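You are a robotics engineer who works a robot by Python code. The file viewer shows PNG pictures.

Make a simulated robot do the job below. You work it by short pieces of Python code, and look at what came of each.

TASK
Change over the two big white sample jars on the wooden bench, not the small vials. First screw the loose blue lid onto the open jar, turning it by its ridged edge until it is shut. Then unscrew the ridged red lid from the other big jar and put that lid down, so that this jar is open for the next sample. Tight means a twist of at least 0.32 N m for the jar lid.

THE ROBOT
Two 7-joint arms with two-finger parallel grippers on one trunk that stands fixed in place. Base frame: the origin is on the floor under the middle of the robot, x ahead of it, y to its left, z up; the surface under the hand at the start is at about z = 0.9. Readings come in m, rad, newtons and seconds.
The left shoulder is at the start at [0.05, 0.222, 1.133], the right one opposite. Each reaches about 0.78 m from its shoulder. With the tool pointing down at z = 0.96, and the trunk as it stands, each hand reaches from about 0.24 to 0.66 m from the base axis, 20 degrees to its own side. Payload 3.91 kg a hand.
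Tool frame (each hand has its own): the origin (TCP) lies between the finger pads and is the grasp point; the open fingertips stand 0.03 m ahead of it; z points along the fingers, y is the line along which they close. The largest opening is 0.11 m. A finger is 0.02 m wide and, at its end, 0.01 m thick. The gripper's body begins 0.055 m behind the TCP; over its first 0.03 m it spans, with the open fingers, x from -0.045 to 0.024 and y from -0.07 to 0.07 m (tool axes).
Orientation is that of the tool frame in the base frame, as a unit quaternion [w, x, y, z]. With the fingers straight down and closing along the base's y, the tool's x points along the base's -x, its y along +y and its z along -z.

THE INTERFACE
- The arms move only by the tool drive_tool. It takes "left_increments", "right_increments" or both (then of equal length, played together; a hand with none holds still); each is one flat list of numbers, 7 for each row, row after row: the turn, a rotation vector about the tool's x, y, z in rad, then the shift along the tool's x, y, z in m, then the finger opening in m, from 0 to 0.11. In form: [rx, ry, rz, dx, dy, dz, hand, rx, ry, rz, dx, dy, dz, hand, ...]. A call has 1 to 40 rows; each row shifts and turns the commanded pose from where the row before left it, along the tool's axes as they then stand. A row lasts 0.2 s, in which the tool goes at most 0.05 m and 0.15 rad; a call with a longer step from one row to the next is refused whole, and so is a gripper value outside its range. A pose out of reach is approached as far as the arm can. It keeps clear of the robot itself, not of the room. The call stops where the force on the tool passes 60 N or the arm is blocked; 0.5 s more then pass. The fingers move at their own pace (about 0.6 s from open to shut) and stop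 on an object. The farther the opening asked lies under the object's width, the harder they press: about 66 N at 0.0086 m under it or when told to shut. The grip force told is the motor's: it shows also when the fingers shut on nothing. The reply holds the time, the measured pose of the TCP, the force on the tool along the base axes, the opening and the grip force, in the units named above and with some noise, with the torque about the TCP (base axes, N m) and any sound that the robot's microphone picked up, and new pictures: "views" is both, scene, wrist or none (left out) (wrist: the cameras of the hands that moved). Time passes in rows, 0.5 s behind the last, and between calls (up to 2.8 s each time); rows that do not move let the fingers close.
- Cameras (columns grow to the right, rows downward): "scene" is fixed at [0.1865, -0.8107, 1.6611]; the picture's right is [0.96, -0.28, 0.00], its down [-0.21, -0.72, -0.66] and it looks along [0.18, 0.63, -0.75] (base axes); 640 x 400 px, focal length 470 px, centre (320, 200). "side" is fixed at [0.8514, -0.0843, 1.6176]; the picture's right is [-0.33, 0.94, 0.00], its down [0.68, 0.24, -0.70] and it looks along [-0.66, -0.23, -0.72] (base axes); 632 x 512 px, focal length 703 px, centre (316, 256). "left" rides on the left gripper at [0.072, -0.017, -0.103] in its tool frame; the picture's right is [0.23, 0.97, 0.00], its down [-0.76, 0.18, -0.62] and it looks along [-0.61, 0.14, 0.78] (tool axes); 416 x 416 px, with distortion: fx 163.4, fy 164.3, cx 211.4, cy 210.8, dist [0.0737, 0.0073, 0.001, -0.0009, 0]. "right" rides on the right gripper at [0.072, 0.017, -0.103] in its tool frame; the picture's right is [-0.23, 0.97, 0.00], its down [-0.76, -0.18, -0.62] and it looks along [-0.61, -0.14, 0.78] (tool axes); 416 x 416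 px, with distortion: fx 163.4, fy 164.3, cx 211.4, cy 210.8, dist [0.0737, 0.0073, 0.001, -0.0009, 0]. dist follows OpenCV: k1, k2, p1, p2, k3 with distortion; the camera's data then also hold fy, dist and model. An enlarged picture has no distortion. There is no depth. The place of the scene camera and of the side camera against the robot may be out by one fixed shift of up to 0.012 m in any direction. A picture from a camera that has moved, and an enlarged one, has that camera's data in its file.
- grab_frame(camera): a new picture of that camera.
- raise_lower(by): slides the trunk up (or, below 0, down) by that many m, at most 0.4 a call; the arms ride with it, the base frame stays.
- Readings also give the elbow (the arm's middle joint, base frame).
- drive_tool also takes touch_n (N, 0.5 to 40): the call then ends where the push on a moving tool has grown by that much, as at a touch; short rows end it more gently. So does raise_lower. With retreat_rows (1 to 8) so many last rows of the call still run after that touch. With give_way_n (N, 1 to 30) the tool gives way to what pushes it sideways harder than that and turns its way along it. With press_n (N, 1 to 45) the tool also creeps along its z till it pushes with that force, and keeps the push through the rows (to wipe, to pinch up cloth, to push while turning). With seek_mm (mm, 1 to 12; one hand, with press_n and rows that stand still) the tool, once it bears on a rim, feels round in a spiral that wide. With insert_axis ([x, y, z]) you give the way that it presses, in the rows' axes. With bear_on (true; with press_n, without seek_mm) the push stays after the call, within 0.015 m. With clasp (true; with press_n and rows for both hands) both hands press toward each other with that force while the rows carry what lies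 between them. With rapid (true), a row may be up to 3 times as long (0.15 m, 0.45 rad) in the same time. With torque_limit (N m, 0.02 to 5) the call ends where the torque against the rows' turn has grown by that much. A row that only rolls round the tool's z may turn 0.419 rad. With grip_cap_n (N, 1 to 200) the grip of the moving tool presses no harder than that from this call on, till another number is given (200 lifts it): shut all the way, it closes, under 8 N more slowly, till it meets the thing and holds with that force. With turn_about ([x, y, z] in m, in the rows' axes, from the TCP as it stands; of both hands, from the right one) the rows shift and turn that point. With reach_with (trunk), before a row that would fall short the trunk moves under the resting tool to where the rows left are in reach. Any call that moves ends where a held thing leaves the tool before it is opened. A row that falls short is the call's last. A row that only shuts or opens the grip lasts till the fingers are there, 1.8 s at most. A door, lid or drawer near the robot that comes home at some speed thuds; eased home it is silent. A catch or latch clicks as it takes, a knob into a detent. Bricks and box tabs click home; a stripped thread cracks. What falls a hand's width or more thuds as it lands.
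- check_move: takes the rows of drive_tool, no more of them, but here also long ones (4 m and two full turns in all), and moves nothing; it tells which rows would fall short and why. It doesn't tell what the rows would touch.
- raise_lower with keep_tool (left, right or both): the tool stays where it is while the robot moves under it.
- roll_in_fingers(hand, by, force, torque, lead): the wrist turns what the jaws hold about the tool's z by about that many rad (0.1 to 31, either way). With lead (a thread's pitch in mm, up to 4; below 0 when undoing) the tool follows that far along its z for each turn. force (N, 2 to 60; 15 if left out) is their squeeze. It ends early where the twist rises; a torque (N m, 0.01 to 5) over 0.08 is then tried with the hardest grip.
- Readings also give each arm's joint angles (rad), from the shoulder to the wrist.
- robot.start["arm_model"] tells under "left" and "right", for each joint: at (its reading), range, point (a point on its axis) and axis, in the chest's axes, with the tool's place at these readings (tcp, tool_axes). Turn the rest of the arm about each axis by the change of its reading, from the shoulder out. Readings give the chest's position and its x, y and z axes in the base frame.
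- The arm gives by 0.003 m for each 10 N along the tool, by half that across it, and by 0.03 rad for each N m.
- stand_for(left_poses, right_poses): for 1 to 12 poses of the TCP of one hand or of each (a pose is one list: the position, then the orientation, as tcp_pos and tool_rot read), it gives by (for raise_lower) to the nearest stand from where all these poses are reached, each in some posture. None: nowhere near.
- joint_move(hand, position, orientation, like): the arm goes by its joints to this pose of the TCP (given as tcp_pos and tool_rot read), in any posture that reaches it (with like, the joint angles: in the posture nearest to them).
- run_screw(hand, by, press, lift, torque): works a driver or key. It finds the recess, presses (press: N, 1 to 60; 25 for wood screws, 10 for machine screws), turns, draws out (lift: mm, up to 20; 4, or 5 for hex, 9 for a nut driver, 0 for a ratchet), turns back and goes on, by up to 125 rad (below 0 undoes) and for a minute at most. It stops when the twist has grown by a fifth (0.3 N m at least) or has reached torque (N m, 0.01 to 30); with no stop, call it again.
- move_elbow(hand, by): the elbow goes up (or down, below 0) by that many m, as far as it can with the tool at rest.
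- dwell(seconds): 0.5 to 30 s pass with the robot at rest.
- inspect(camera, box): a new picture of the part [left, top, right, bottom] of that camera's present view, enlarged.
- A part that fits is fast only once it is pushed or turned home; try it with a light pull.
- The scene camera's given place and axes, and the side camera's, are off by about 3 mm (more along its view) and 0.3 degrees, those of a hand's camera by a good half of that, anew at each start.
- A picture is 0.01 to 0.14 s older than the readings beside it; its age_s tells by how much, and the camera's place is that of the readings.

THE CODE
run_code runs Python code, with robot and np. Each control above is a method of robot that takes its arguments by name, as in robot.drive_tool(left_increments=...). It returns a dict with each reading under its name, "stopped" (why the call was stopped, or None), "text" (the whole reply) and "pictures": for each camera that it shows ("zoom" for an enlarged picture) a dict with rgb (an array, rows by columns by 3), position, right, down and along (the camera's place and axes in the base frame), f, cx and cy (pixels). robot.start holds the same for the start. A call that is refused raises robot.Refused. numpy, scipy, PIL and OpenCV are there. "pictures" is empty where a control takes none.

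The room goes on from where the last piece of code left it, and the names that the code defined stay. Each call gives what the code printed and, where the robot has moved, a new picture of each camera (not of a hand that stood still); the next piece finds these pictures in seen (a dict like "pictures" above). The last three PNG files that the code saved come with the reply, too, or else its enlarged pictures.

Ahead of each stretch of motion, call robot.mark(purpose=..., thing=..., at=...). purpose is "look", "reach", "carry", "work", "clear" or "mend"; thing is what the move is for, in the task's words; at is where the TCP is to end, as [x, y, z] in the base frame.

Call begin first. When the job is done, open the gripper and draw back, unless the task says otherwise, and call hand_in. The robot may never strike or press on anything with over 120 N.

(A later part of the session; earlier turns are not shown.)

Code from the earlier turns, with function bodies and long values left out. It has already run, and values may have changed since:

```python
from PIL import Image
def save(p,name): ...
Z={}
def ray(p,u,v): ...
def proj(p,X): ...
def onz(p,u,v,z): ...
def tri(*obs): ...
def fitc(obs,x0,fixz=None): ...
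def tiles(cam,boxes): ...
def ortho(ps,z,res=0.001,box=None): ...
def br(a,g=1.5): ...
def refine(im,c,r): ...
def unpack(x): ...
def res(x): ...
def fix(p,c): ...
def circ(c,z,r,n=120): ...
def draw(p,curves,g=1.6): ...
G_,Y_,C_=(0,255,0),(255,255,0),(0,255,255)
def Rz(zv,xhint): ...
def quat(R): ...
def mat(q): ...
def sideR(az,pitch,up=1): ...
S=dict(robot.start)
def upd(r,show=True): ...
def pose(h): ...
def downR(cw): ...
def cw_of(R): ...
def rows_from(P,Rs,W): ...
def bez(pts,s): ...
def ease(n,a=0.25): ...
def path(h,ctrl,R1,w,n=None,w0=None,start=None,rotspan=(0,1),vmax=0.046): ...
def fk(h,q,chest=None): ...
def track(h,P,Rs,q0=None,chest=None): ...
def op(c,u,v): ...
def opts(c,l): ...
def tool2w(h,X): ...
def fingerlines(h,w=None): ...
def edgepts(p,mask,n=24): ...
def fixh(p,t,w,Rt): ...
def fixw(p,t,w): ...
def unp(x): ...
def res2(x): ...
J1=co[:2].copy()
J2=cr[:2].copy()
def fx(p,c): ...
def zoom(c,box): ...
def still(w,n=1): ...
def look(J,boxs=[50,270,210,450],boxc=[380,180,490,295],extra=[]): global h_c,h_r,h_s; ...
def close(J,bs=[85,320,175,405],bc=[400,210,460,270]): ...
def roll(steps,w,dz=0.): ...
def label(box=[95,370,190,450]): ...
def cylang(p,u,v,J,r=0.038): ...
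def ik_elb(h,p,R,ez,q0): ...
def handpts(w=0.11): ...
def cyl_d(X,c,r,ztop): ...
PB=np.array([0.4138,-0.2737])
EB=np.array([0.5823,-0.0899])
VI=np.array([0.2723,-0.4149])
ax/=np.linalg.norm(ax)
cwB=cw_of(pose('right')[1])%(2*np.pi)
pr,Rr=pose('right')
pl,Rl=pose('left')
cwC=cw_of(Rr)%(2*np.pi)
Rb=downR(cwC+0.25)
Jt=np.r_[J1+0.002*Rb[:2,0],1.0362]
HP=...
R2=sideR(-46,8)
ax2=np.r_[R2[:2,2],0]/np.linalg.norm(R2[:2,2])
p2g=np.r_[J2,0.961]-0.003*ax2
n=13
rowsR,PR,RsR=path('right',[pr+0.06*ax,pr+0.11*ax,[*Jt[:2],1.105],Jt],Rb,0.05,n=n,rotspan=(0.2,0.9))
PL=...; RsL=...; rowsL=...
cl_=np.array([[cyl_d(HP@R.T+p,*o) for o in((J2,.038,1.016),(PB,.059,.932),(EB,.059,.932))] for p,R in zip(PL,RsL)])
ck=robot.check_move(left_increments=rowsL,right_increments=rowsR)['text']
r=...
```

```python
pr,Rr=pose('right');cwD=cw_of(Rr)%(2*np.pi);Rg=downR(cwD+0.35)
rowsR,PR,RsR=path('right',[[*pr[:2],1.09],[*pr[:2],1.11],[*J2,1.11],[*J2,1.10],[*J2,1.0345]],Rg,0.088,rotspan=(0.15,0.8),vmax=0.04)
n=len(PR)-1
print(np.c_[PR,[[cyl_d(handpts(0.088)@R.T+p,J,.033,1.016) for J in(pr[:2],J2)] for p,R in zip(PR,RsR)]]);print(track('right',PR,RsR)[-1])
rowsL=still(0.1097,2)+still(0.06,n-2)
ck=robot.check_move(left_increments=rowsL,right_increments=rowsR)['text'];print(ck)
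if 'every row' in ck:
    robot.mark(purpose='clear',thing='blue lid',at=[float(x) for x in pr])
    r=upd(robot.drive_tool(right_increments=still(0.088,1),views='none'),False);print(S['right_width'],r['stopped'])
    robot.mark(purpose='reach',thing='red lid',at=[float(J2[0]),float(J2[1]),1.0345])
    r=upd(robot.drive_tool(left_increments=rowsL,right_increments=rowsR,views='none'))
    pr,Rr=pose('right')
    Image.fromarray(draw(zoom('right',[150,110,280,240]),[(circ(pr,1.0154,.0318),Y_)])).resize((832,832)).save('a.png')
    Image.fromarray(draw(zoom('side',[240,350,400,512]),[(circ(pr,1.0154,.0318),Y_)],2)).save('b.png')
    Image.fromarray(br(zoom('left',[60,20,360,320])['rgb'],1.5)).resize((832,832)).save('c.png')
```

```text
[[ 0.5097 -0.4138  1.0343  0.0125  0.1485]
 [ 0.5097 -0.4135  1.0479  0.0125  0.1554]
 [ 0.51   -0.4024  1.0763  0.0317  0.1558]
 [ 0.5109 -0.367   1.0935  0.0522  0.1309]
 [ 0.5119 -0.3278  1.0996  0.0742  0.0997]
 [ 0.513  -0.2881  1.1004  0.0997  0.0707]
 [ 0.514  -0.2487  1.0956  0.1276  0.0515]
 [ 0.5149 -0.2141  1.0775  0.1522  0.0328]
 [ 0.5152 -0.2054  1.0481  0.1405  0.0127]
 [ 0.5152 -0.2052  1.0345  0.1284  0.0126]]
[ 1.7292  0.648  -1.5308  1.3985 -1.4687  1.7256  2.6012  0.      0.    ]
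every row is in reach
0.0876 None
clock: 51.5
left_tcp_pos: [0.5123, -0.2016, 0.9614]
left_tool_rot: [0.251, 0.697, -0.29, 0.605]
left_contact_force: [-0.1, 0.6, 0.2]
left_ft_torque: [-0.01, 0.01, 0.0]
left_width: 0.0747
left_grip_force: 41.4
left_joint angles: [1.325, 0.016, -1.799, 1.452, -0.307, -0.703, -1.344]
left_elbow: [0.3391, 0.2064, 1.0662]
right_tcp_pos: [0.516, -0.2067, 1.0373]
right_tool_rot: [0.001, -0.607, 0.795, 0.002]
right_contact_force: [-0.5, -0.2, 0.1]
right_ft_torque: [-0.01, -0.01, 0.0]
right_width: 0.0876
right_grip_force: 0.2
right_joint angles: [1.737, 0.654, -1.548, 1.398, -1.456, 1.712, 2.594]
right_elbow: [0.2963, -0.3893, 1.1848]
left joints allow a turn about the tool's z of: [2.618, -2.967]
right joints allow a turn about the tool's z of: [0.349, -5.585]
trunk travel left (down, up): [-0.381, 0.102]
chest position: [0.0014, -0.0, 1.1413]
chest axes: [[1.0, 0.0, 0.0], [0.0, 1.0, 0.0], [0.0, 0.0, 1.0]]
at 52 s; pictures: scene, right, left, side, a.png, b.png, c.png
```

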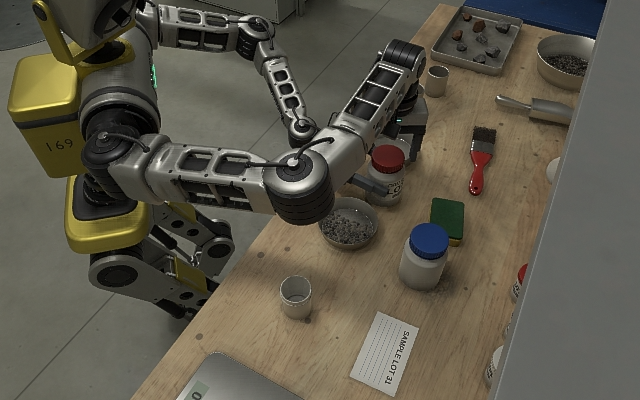

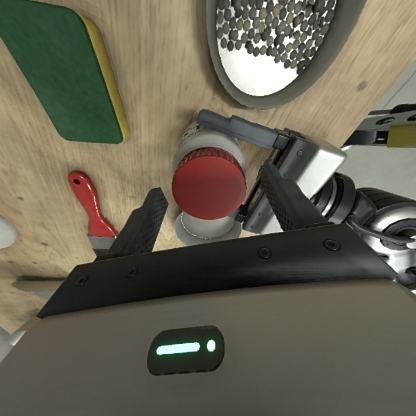

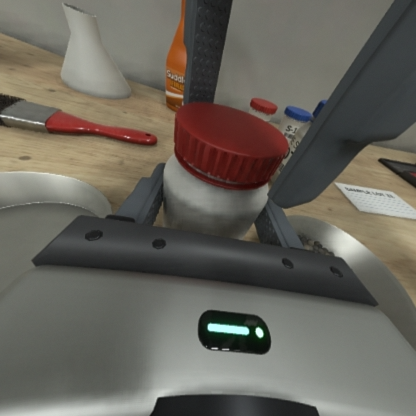

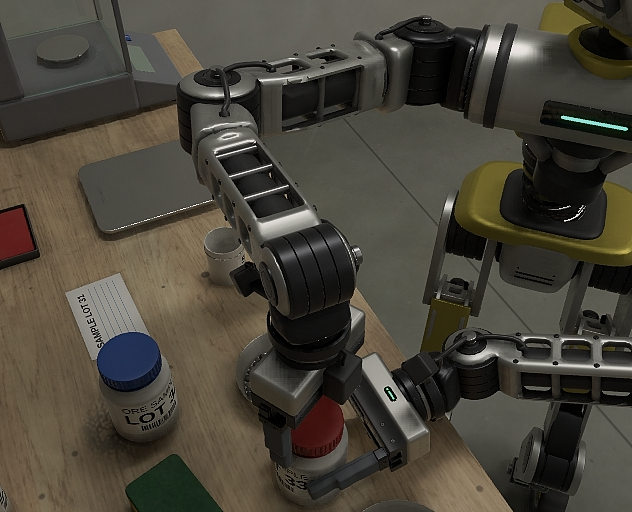

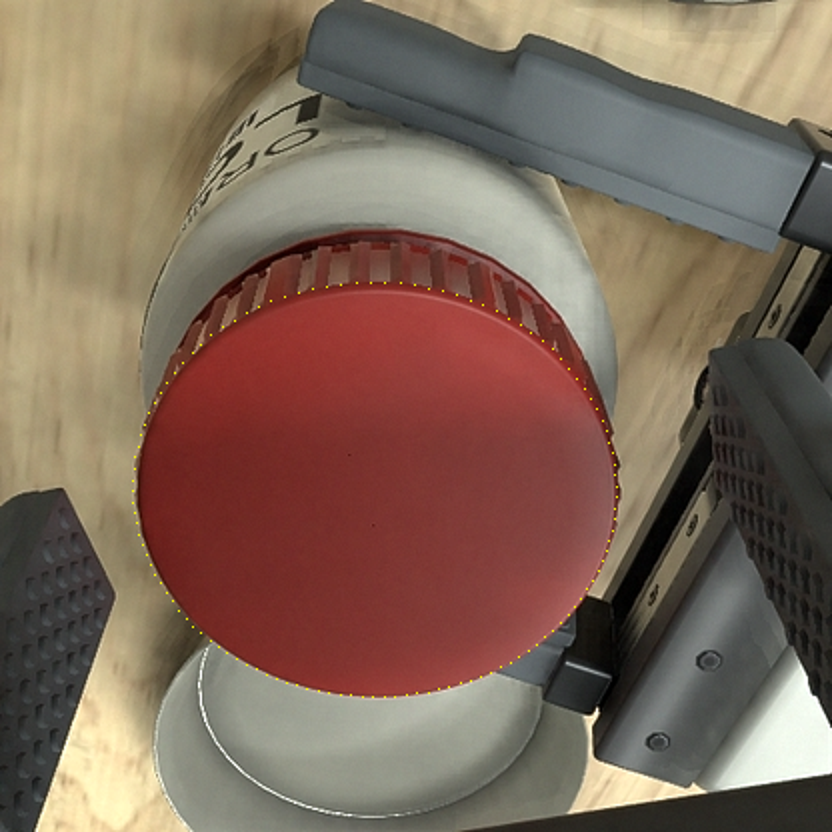

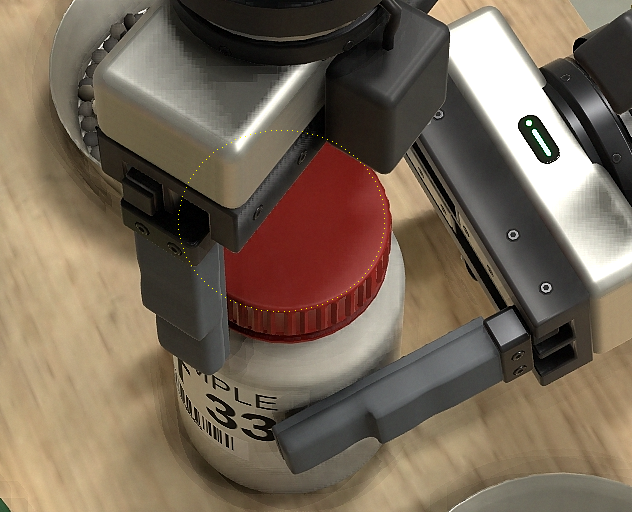

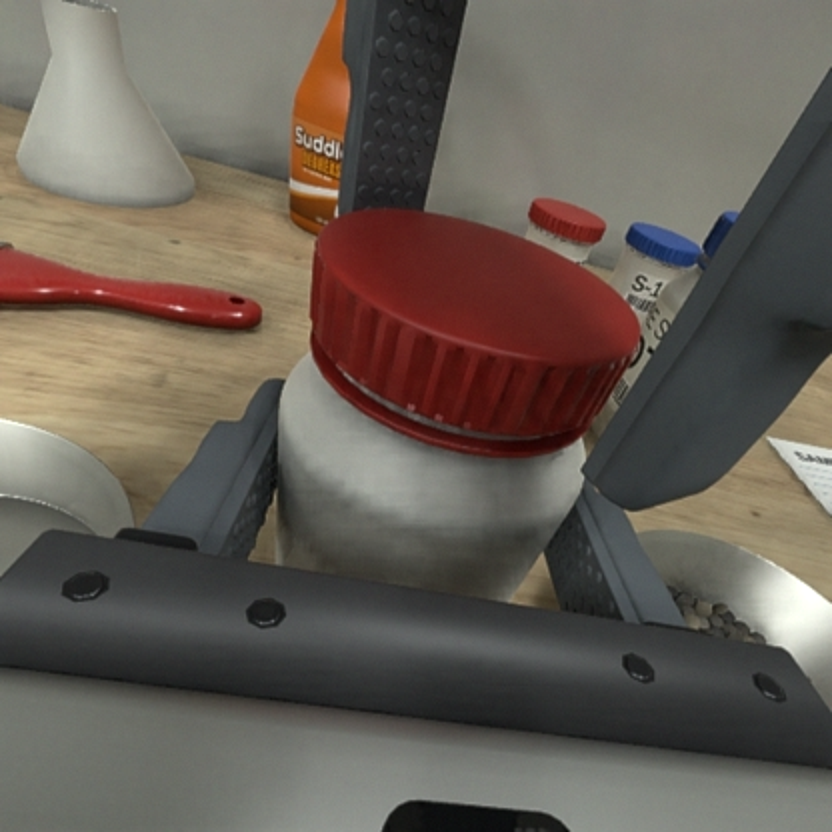

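```python
pr,Rr=pose('right');cwE=cw_of(Rr)%(2*np.pi)
rows,P,Rs=path('right',[[0.5156,-0.2058,1.0335]],downR(cwE),0.075,n=1)
robot.mark(purpose='reach',thing='red lid',at=[0.5156,-0.2058,1.0335])
r=upd(robot.drive_tool(right_increments=rows+still(0.05,1),views='none'),False)
print(S['right_tcp_pos'],S['right_width'],S['right_grip_force'],S['right_contact_force'],S['right_ft_torque'],S['left_contact_force'],r['stopped'])
labC=zoom('side',[260,430,360,512])
rows=roll([-0.06,-0.1,-0.16,-0.25]+[-0.36]*12+[-0.24,-0.12],0.05,dz=0.0042/(2*np.pi))
print(np.array(rows).reshape(-1,7).sum(0))
ck=robot.check_move(right_increments=rows)['text'];print(ck)
if 'every row' in ck and 0.06<S['right_width']<0.066 and np.linalg.norm(S['right_contact_force'])<8:
    robot.mark(purpose='work',thing='red lid',at=[0.5156,-0.2058,1.037])
    r=upd(robot.drive_tool(right_increments=rows,torque_limit=1.3,views='none'))
    labD=zoom('side',[260,430,360,512])
    Image.fromarray(br(np.hstack([labC['rgb'],labD['rgb']]),2)).save('b.png')
    Image.fromarray(br(zoom('left',[60,20,360,320])['rgb'],1.5)).resize((832,832)).save('c.png')
```

```text
[0.5165, -0.2053, 1.0353] 0.0626 66.4 [1.1, -1.7, 3.7] [-0.09, -0.02, -0.02] [-2.2, 0.5, -0.2] None
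[ 0.      0.     -5.25    0.      0.     -0.0035  0.9   ]
every row is in reach
clock: 53.3
left_tcp_pos: [0.5118, -0.1996, 0.9626]
left_tool_rot: [0.243, 0.7, -0.283, 0.61]
left_contact_force: [0.7, -0.3, -0.1]
left_ft_torque: [0.01, 0.04, -0.56]
left_width: 0.0747
left_grip_force: 41.6
left_joint angles: [1.325, 0.01, -1.801, 1.459, -0.297, -0.737, -1.354]
left_elbow: [0.3372, 0.2049, 1.0661]
right_tcp_pos: [0.516, -0.2045, 1.0348]
right_tool_rot: [0.004, -0.645, 0.764, 0.0]
right_contact_force: [-1.4, 1.3, 0.7]
right_ft_torque: [0.06, 0.06, 0.58]
right_width: 0.0626
right_grip_force: 65.6
right_joint angles: [1.73, 0.656, -1.543, 1.408, -1.466, 1.707, 2.499]
right_elbow: [0.2932, -0.3875, 1.182]
right joints allow a turn about the tool's z of: [0.524, -5.411]
trunk travel left (down, up): [-0.384, 0.099]
chest position: [0.0014, -0.0, 1.1412]
chest axes: [[1.0, 0.0, 0.0], [0.0, 1.0, 0.0], [0.0, 0.0, 1.0]]
stopped in row 3 (right hand): the torque grew by the amount asked; the commanded pose is now the measured one
at 53 s; pictures: scene, right, side, b.png, c.png
```

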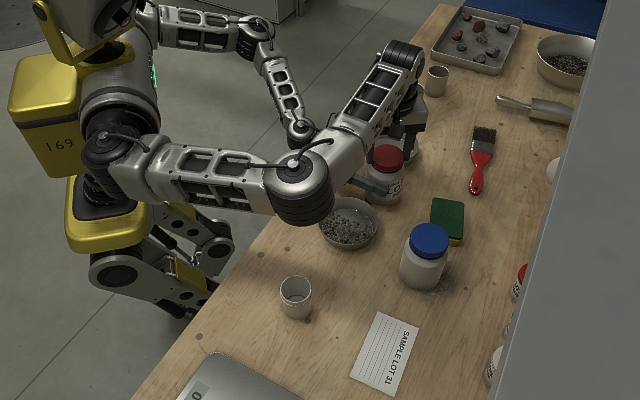

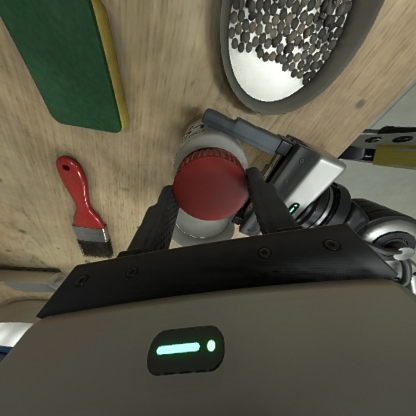

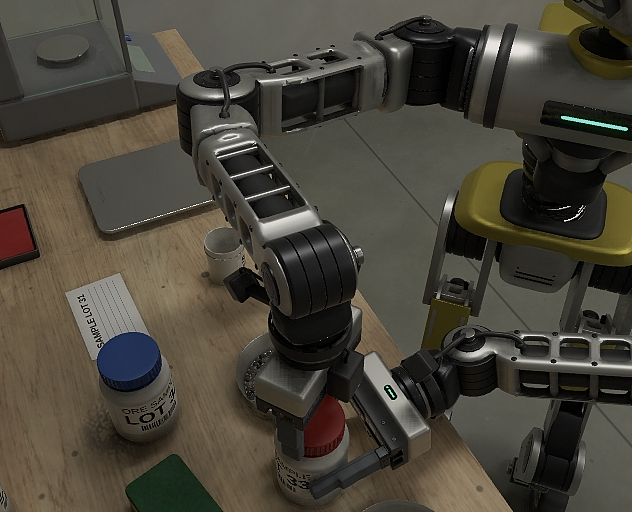

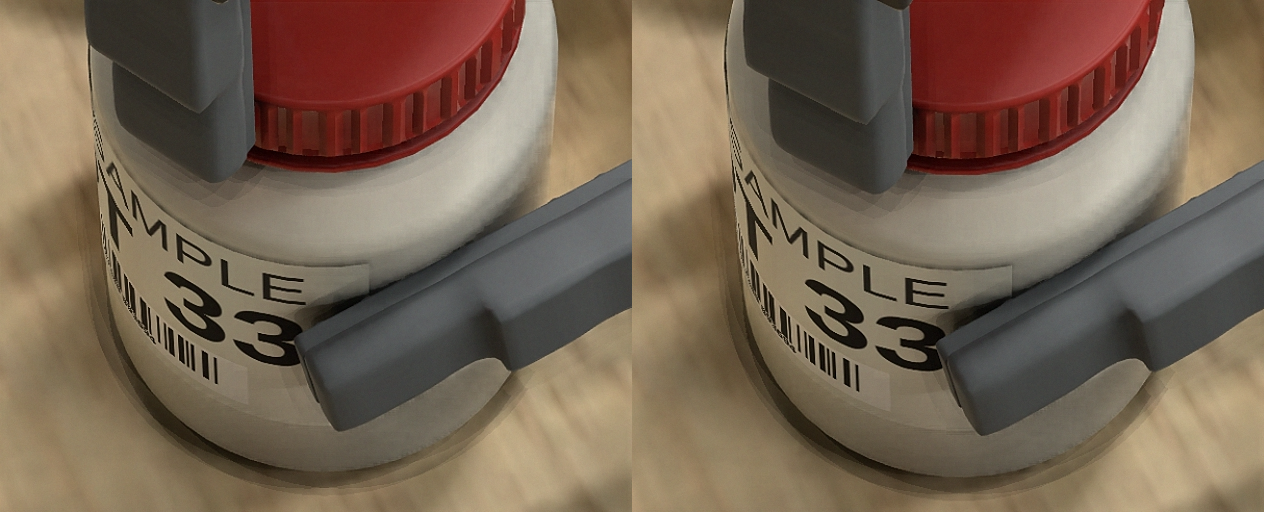

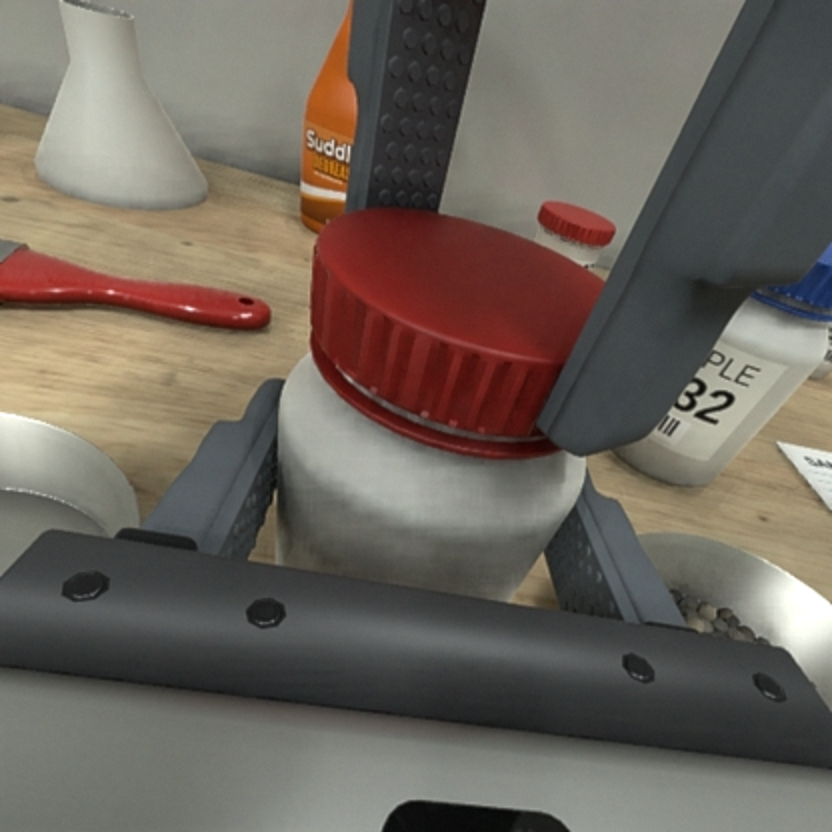

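```python
rows=roll([-0.06,-0.1,-0.16,-0.25]+[-0.355]*12+[-0.24,-0.12],0.05,dz=0.0042/(2*np.pi))
ck=robot.check_move(right_increments=rows)['text'];print(ck)
if 'every row' in ck:
    robot.mark(purpose='work',thing='red lid',at=[0.516,-0.2045,1.038])
    r=upd(robot.drive_tool(right_increments=rows,torque_limit=2.6,views='none'))
    labD=zoom('side',[260,430,360,512])
    Image.fromarray(br(np.hstack([labC['rgb'],labD['rgb']]),2)).save('b.png')
    Image.fromarray(br(zoom('left',[60,20,360,320])['rgb'],1.5)).resize((832,832)).save('c.png')
```

```text
every row is in reach
clock: 57.7
left_tcp_pos: [0.5119, -0.1996, 0.9626]
left_tool_rot: [0.236, 0.703, -0.275, 0.612]
left_contact_force: [0.5, 0.8, -0.3]
left_ft_torque: [0.0, 0.04, 0.01]
left_width: 0.0747
left_grip_force: 41.5
left_joint angles: [1.325, 0.003, -1.799, 1.461, -0.286, -0.763, -1.361]
left_elbow: [0.3387, 0.2052, 1.066]
right_tcp_pos: [0.5163, -0.2043, 1.0392]
right_tool_rot: [0.003, -0.147, 0.989, 0.004]
right_contact_force: [0.0, 0.4, -0.1]
right_ft_torque: [0.0, 0.01, -0.01]
right_width: 0.0626
right_grip_force: 65.4
right_joint angles: [1.67, 0.653, -1.433, 1.4, -1.52, 1.77, -2.677]
right_elbow: [0.2957, -0.3881, 1.1668]
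right joints allow a turn about the tool's z of: [5.585, -0.175]
trunk travel left (down, up): [-0.384, 0.099]
chest position: [0.0007, 0.0002, 1.1406]
chest axes: [[1.0, 0.0, 0.0], [0.0, 1.0, 0.0], [0.0, 0.0, 1.0]]
at 58 s; pictures: scene, right, side, b.png, c.png
```

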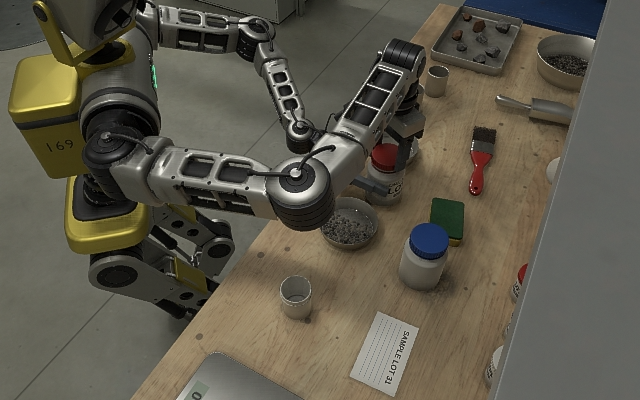

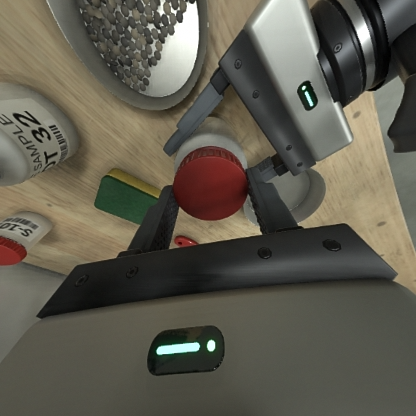

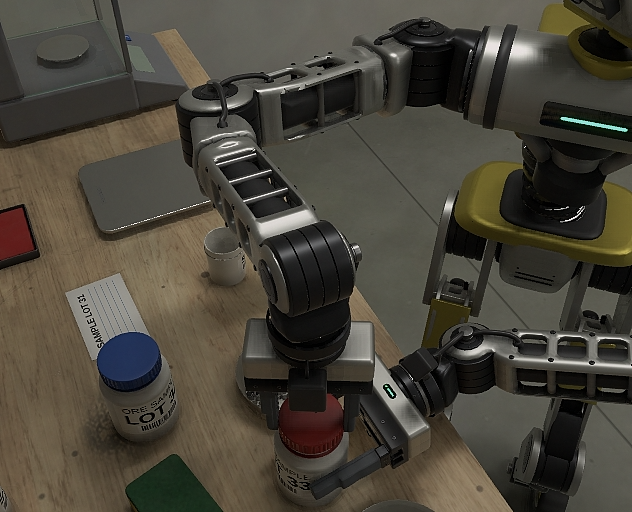

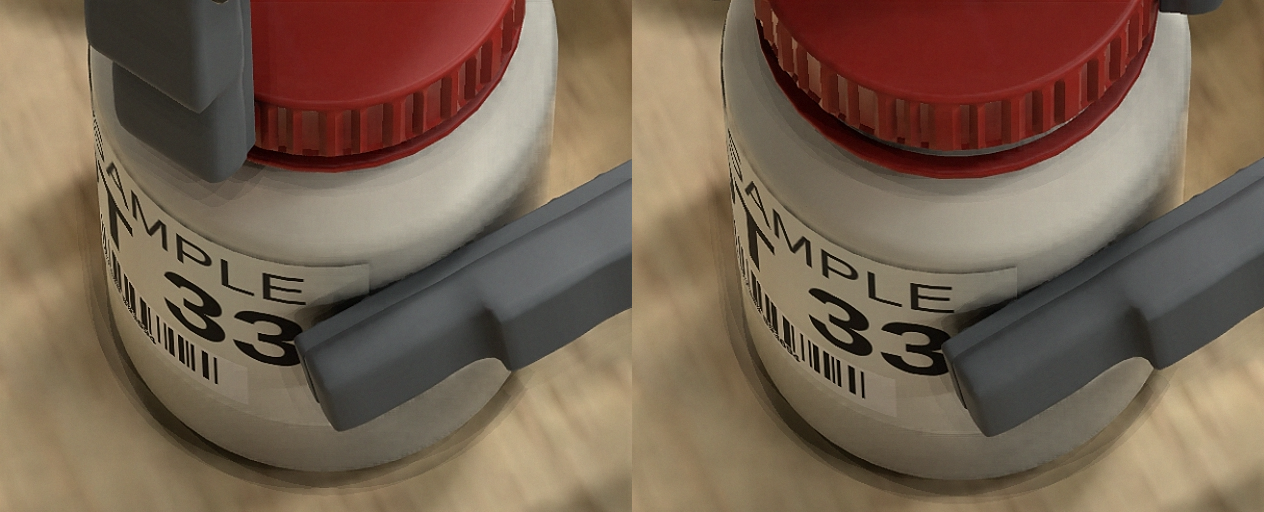

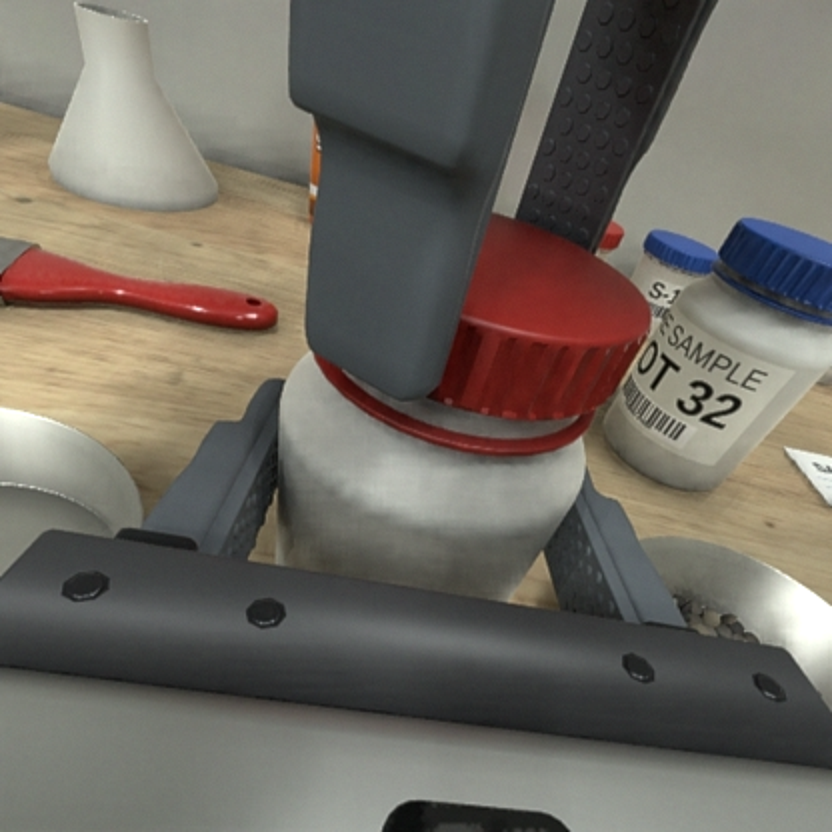

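```python
pr,Rr=pose('right');cwF=cw_of(Rr)
rows,P,Rs=path('right',[[*pr[:2],1.056]],downR(cwF),0.05,n=4)
robot.mark(purpose='carry',thing='red lid',at=[0.375,-0.39,0.935])
r=upd(robot.drive_tool(right_increments=rows,touch_n=5,views='none'))
Image.fromarray(br(zoom('left',[60,20,360,320])['rgb'],1.5)).resize((832,832)).save('c.png')
```

```text
clock: 58.9
left_tcp_pos: [0.5119, -0.1997, 0.9626]
left_tool_rot: [0.237, 0.702, -0.276, 0.612]
left_contact_force: [-1.5, -0.2, -0.4]
left_ft_torque: [-0.02, 0.03, -0.05]
left_width: 0.0747
left_grip_force: 41.5
left_joint angles: [1.325, 0.003, -1.799, 1.461, -0.286, -0.763, -1.36]
left_elbow: [0.3387, 0.2052, 1.066]
right_tcp_pos: [0.517, -0.2048, 1.0552]
right_tool_rot: [0.001, -0.146, 0.989, 0.001]
right_contact_force: [-0.4, 0.2, 0.2]
right_ft_torque: [0.02, -0.03, -0.04]
right_width: 0.0639
right_grip_force: 0.6
right_joint angles: [1.7, 0.635, -1.424, 1.377, -1.51, 1.806, -2.679]
right_elbow: [0.2984, -0.3849, 1.1779]
right joints allow a turn about the tool's z of: [5.585, -0.175]
trunk travel left (down, up): [-0.384, 0.099]
chest position: [0.0007, 0.0002, 1.1406]
chest axes: [[1.0, 0.0, 0.0], [0.0, 1.0, 0.0], [0.0, 0.0, 1.0]]
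at 59 s; pictures: scene, right, side, c.png
```

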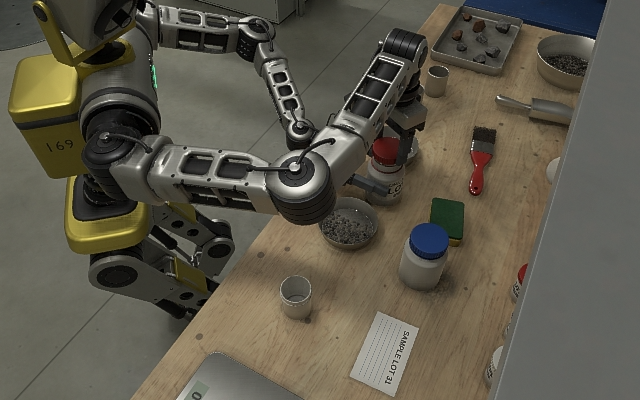

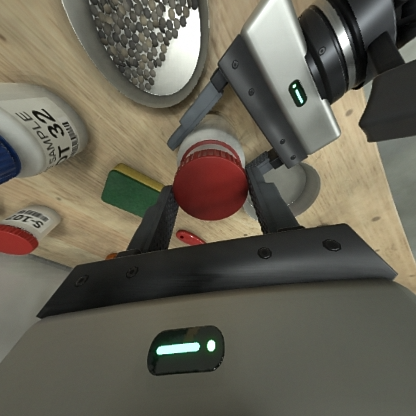

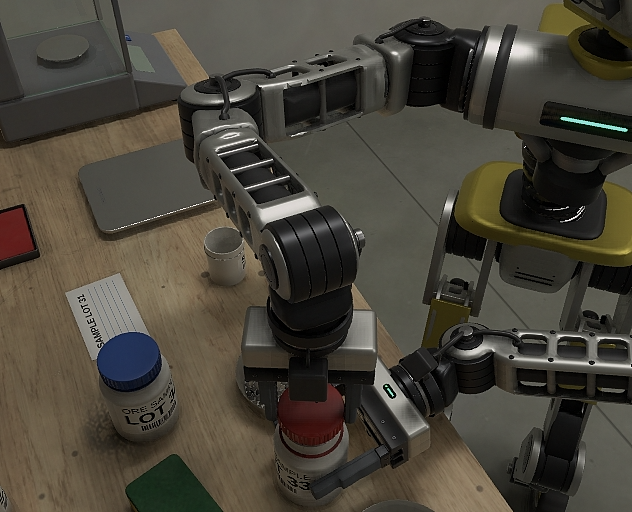

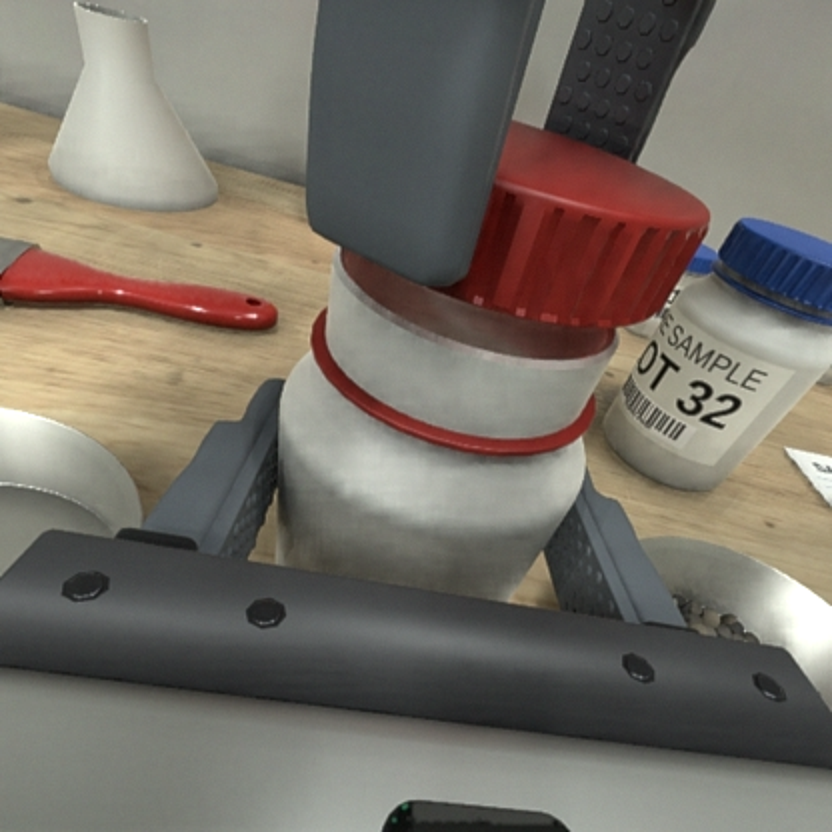

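```python
print(np.array(rows).reshape(-1,7))
z0=zoom('right',[150,110,280,240])
robot.mark(purpose='mend',thing='red lid (grip it firmly again)',at=[float(x) for x in pose('right')[0]])
r=upd(robot.drive_tool(right_increments=still(0.0,1),views='none'))
z1=zoom('right',[150,110,280,240])
pr,Rr=pose('right');lc=tool2w('right',[0,0,0.0195])[0]
Image.fromarray(np.hstack([draw(z,[(circ(lc,lc[2],.0318),Y_)]) for z in(z0,z1)])).resize((1664,832)).save('a.png')
Image.fromarray(br(zoom('left',[60,20,360,320])['rgb'],1.5)).resize((832,832)).save('c.png')
```

```text
[[ 0.0013  0.0014  0.     -0.      0.     -0.0032  0.05  ]
 [ 0.0022  0.0022 -0.     -0.      0.     -0.0052  0.05  ]
 [ 0.0022  0.0022  0.     -0.      0.     -0.0052  0.05  ]
 [ 0.0013  0.0014 -0.     -0.      0.     -0.0032  0.05  ]]
clock: 59.7
left_tcp_pos: [0.5118, -0.1998, 0.9626]
left_tool_rot: [0.236, 0.703, -0.275, 0.612]
left_contact_force: [0.2, -0.2, 0.4]
left_mean force: [0.18, 0.1, -0.08]
left_ft_torque: [0.02, 0.03, -0.01]
left_width: 0.0747
left_grip_force: 41.4
left_joint angles: [1.325, 0.003, -1.799, 1.461, -0.286, -0.763, -1.36]
left_elbow: [0.3387, 0.2052, 1.066]
right_tcp_pos: [0.517, -0.2047, 1.0551]
right_tool_rot: [0.0, -0.146, 0.989, -0.002]
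right_contact_force: [-0.4, 0.3, -0.3]
right_mean force: [-0.13, -0.35, -0.26]
right_ft_torque: [0.0, -0.01, 0.02]
right_width: 0.0627
right_grip_force: 66.0
right_joint angles: [1.702, 0.634, -1.426, 1.375, -1.511, 1.81, -2.679]
right_elbow: [0.3008, -0.3811, 1.1748]
right joints allow a turn about the tool's z of: [5.585, -0.175]
trunk travel left (down, up): [-0.384, 0.099]
chest position: [0.0007, 0.0002, 1.1406]
chest axes: [[1.0, 0.0, 0.0], [0.0, 1.0, 0.0], [0.0, 0.0, 1.0]]
at 60 s; pictures: scene, side, a.png, c.png
```

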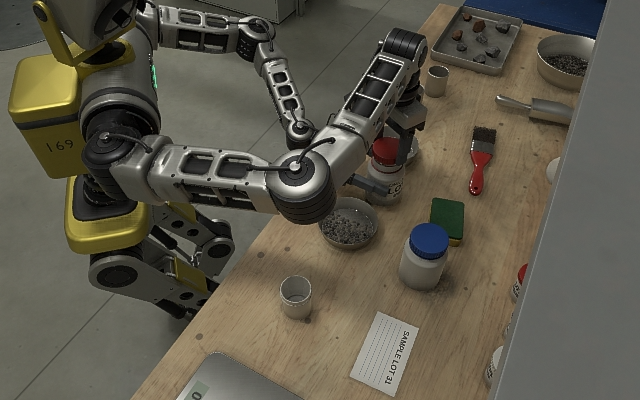

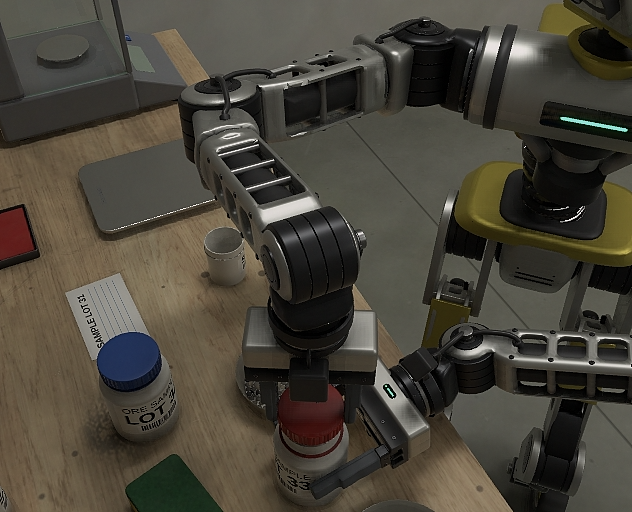

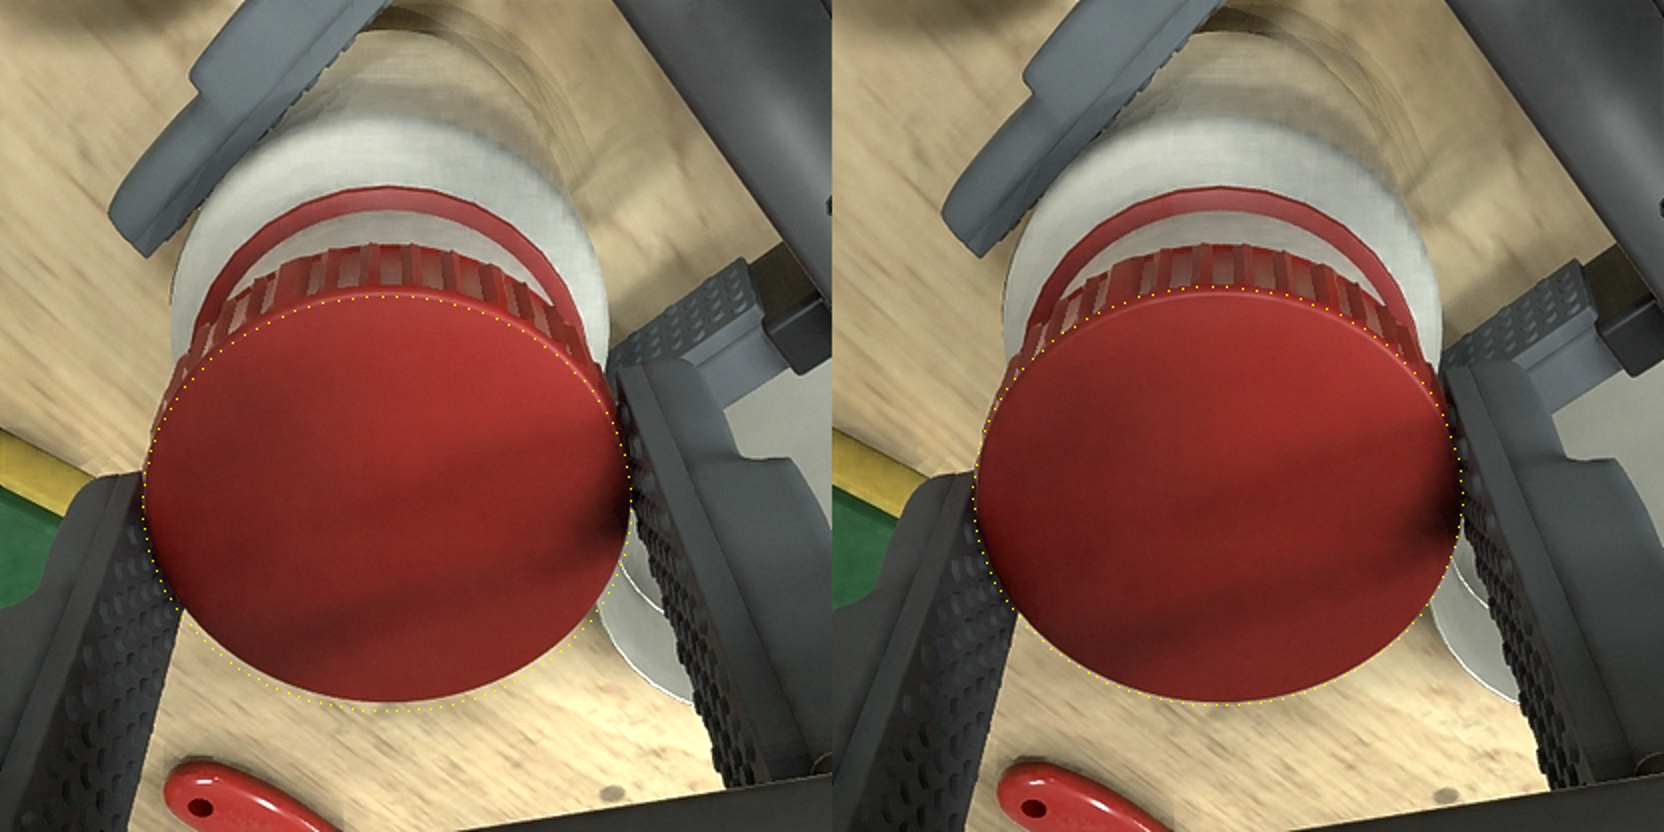

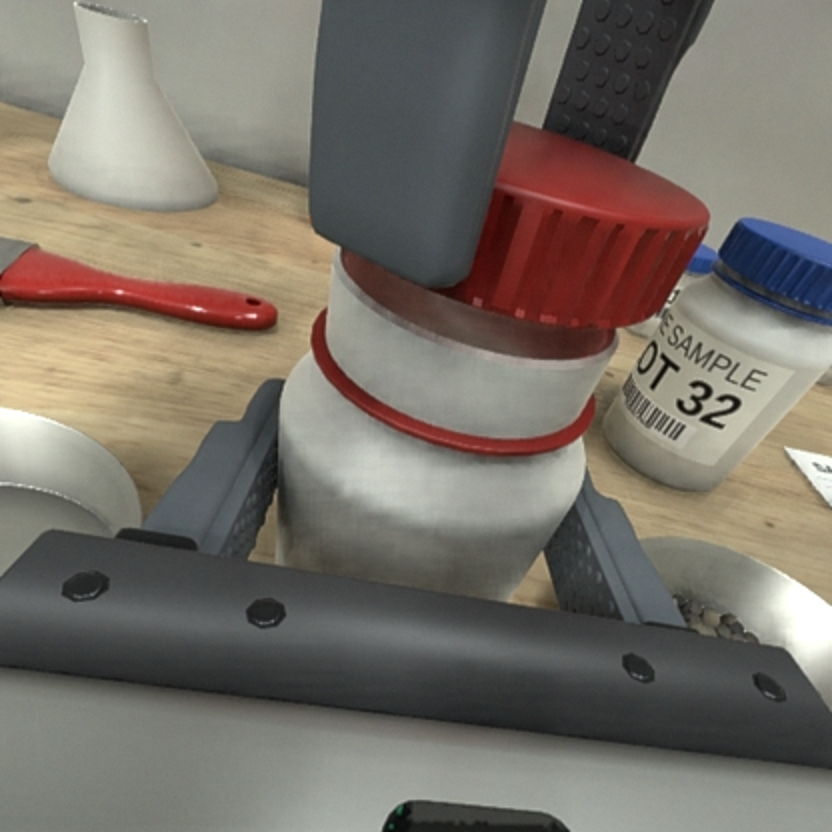

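```python
pr,Rr=pose('right');pl,Rl=pose('left');D=np.array([0.372,-0.408,0.9375])
rowsR,PR,RsR=path('right',[[0.49,-0.24,1.085],[0.385,-0.38,1.08],[*D[:2],1.03],D],downR(0.1),0.0,rotspan=(0.1,0.7),vmax=0.042)
n=len(PR)-1
a2=np.r_[Rl[:2,2],0]/np.linalg.norm(Rl[:2,2]);pOut=pl-0.14*a2+[0,0,0.05]
rowsL,PL,RsL=path('left',[pl-0.08*a2+[0,0,0.012],pOut],Rl,0.105,n=n-3)
rowsL=still(0.105,3)+rowsL
lidp=lambda:np.array([(0.033*np.cos(a),0.033*np.sin(a),0.034) for a in np.linspace(0,6.28,12)])
obst=((J1,.039,1.017),(PB,.059,.932),(VI,.027,.966),(J2,.038,1.013),(EB,.059,.932))
cR=np.array([[cyl_d(np.vstack([handpts(0.085),lidp()])@R.T+p,*o) for o in obst] for p,R in zip(PR,RsR)]);print(n,cR.min(0))
cL=np.array([[cyl_d(HP@R.T+p,*o) for o in obst] for p,R in zip(PL,RsL)]);print(cL.min(0))
ck=robot.check_move(left_increments=rowsL,right_increments=rowsR)['text'];print(ck,track('right',PR,RsR)[-1])
if 'every row' in ck and cR.min()>0.006 and cL.min()>0.008:
    robot.mark(purpose='carry',thing='red lid',at=[float(D[0]),float(D[1]),0.935])
    r=upd(robot.drive_tool(left_increments=rowsL,right_increments=rowsR,views='none'))
    Image.fromarray(br(zoom('right',[120,90,300,270])['rgb'],1.5)).resize((832,832)).save('a.png')
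    Image.fromarray(br(zoom('side',[120,230,260,360])['rgb'],2)).save('b.png')
```

```text
10 [0.0387 0.0217 0.0406 0.008  0.0977]
[0.101  0.0123 0.2224 0.0155 0.0151]
every row is in reach [ 1.5023  1.4573 -1.541   1.9078 -1.5909  1.5371 -2.5907  0.      0.    ]
clock: 62.2
left_tcp_pos: [0.409, -0.1051, 1.0124]
left_tool_rot: [0.236, 0.703, -0.275, 0.612]
left_contact_force: [0.4, 0.3, -0.4]
left_ft_torque: [0.0, 0.01, 0.0]
left_width: 0.1054
left_grip_force: 0.0
left_joint angles: [1.426, 0.328, -1.801, 2.157, -0.188, -1.11, -1.477]
left_elbow: [0.3319, 0.3016, 1.086]
right_tcp_pos: [0.3722, -0.4094, 0.9368]
right_tool_rot: [-0.001, 0.049, 0.999, 0.003]
right_contact_force: [0.4, 0.4, 0.8]
right_ft_torque: [0.02, 0.02, -0.03]
right_width: 0.0627
right_grip_force: 65.6
right_joint angles: [1.541, 1.459, -1.56, 1.902, -1.576, 1.552, -2.601]
right_elbow: [0.1029, -0.515, 1.1323]
left joints allow a turn about the tool's z of: [2.618, -3.316]
right joints allow a turn about the tool's z of: [5.585, -0.349]
trunk travel left (down, up): [-0.375, 0.107]
chest position: [-0.0014, -0.0001, 1.1335]
chest axes: [[1.0, 0.0, -0.0001], [0.0, 1.0, -0.0001], [0.0001, 0.0001, 1.0]]
at 62 s; pictures: scene, right, left, side, a.png, b.png
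```

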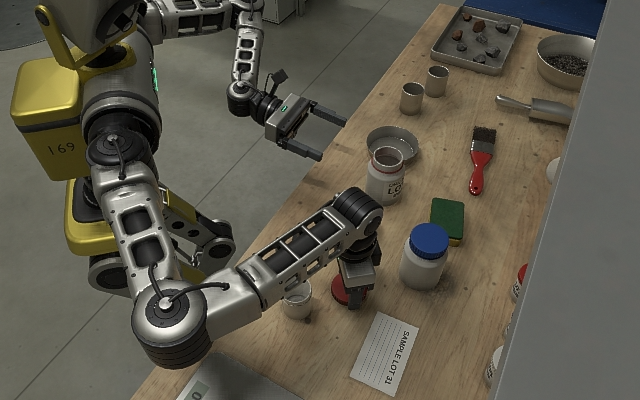

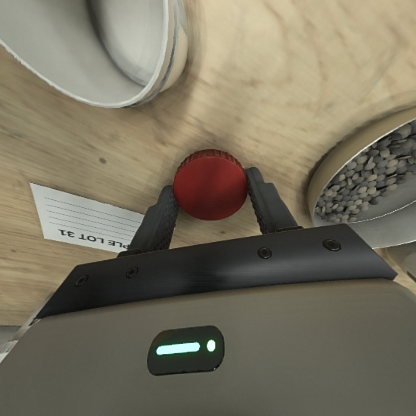

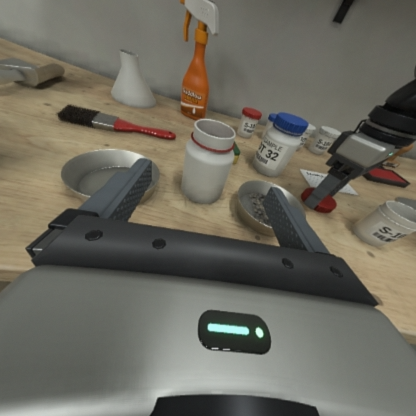

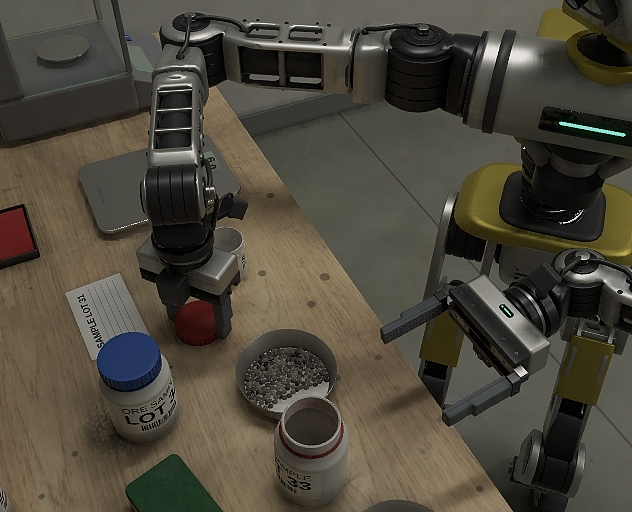

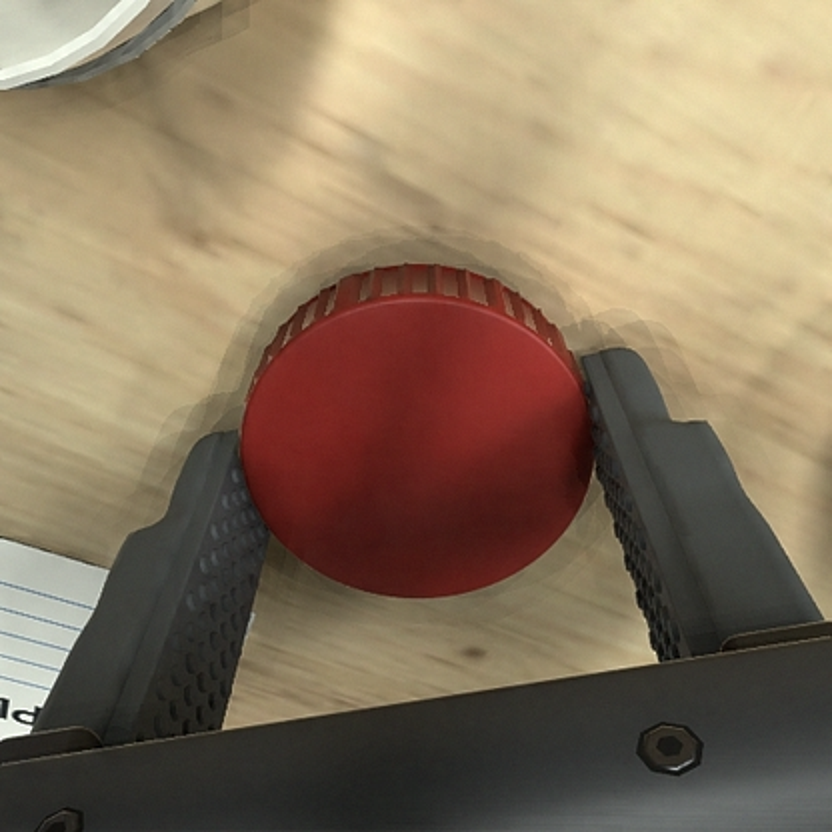

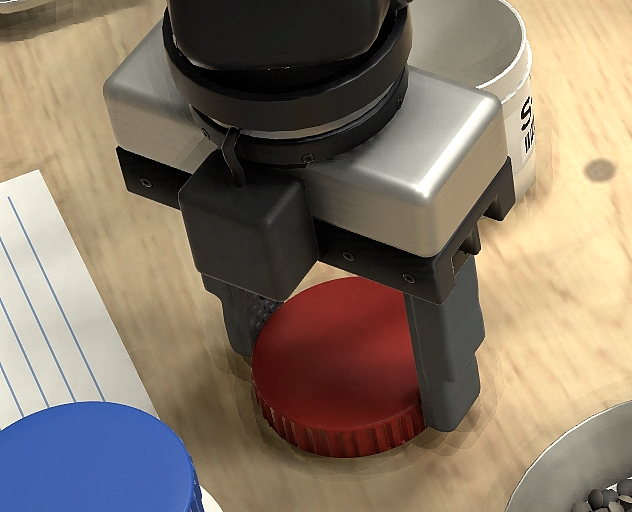

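```python
robot.mark(purpose='carry',thing='red lid',at=[0.3722,-0.4094,0.9348])
r=upd(robot.drive_tool(right_increments=[0,0,0,0,0,0.002,0.0],views='none'),False);print(S['right_tcp_pos'],S['right_contact_force'])
pr,Rr=pose('right')
rows,P,Rs=path('right',[[*pr[:2],1.03],[0.33,-0.395,1.09]],Rr,0.088)
robot.mark(purpose='clear',thing='red lid',at=[0.33,-0.395,1.09])
r=upd(robot.drive_tool(right_increments=still(0.088,1)+rows,views='none'))
f1=zoom('side',[80,320,200,460]);f2=zoom('side',[250,380,370,512]);f3=zoom('side',[150,285,250,365])
Image.fromarray(br(np.hstack([Z['s_open']['rgb'],f1['rgb']]),1.8)).save('a.png')
Image.fromarray(br(np.hstack([f2['rgb'],f3['rgb']]),1.8)).save('b.png')
Image.fromarray(draw(zoom('left',[170,95,350,225]),[],1.5)).resize((1040,1040)).save('c.png')
```

```text
[0.371, -0.409, 0.9351] [0.3, 0.3, -0.3]
clock: 64.6
left_tcp_pos: [0.4089, -0.1051, 1.0122]
left_tool_rot: [0.237, 0.702, -0.276, 0.612]
left_contact_force: [1.3, 0.2, 0.5]
left_ft_torque: [-0.01, -0.02, -0.03]
left_width: 0.1054
left_grip_force: 0.1
left_joint angles: [1.426, 0.328, -1.801, 2.157, -0.19, -1.11, -1.477]
left_elbow: [0.3325, 0.3018, 1.0877]
right_tcp_pos: [0.3281, -0.3945, 1.0894]
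right_tool_rot: [-0.001, 0.049, 0.999, 0.003]
right_contact_force: [0.5, -0.2, -0.1]
right_ft_torque: [-0.03, 0.0, 0.02]
right_width: 0.0877
right_grip_force: 0.0
right_joint angles: [1.778, 1.456, -1.274, 1.958, -1.337, 2.021, -2.482]
right_elbow: [0.0994, -0.5149, 1.1454]
right joints allow a turn about the tool's z of: [5.411, -0.524]
trunk travel left (down, up): [-0.375, 0.107]
chest position: [-0.0015, -0.0002, 1.1335]
chest axes: [[1.0, 0.0, 0.0], [0.0, 1.0, 0.0], [0.0, 0.0, 1.0]]
at 65 s; pictures: scene, right, side, a.png, b.png, c.png
```

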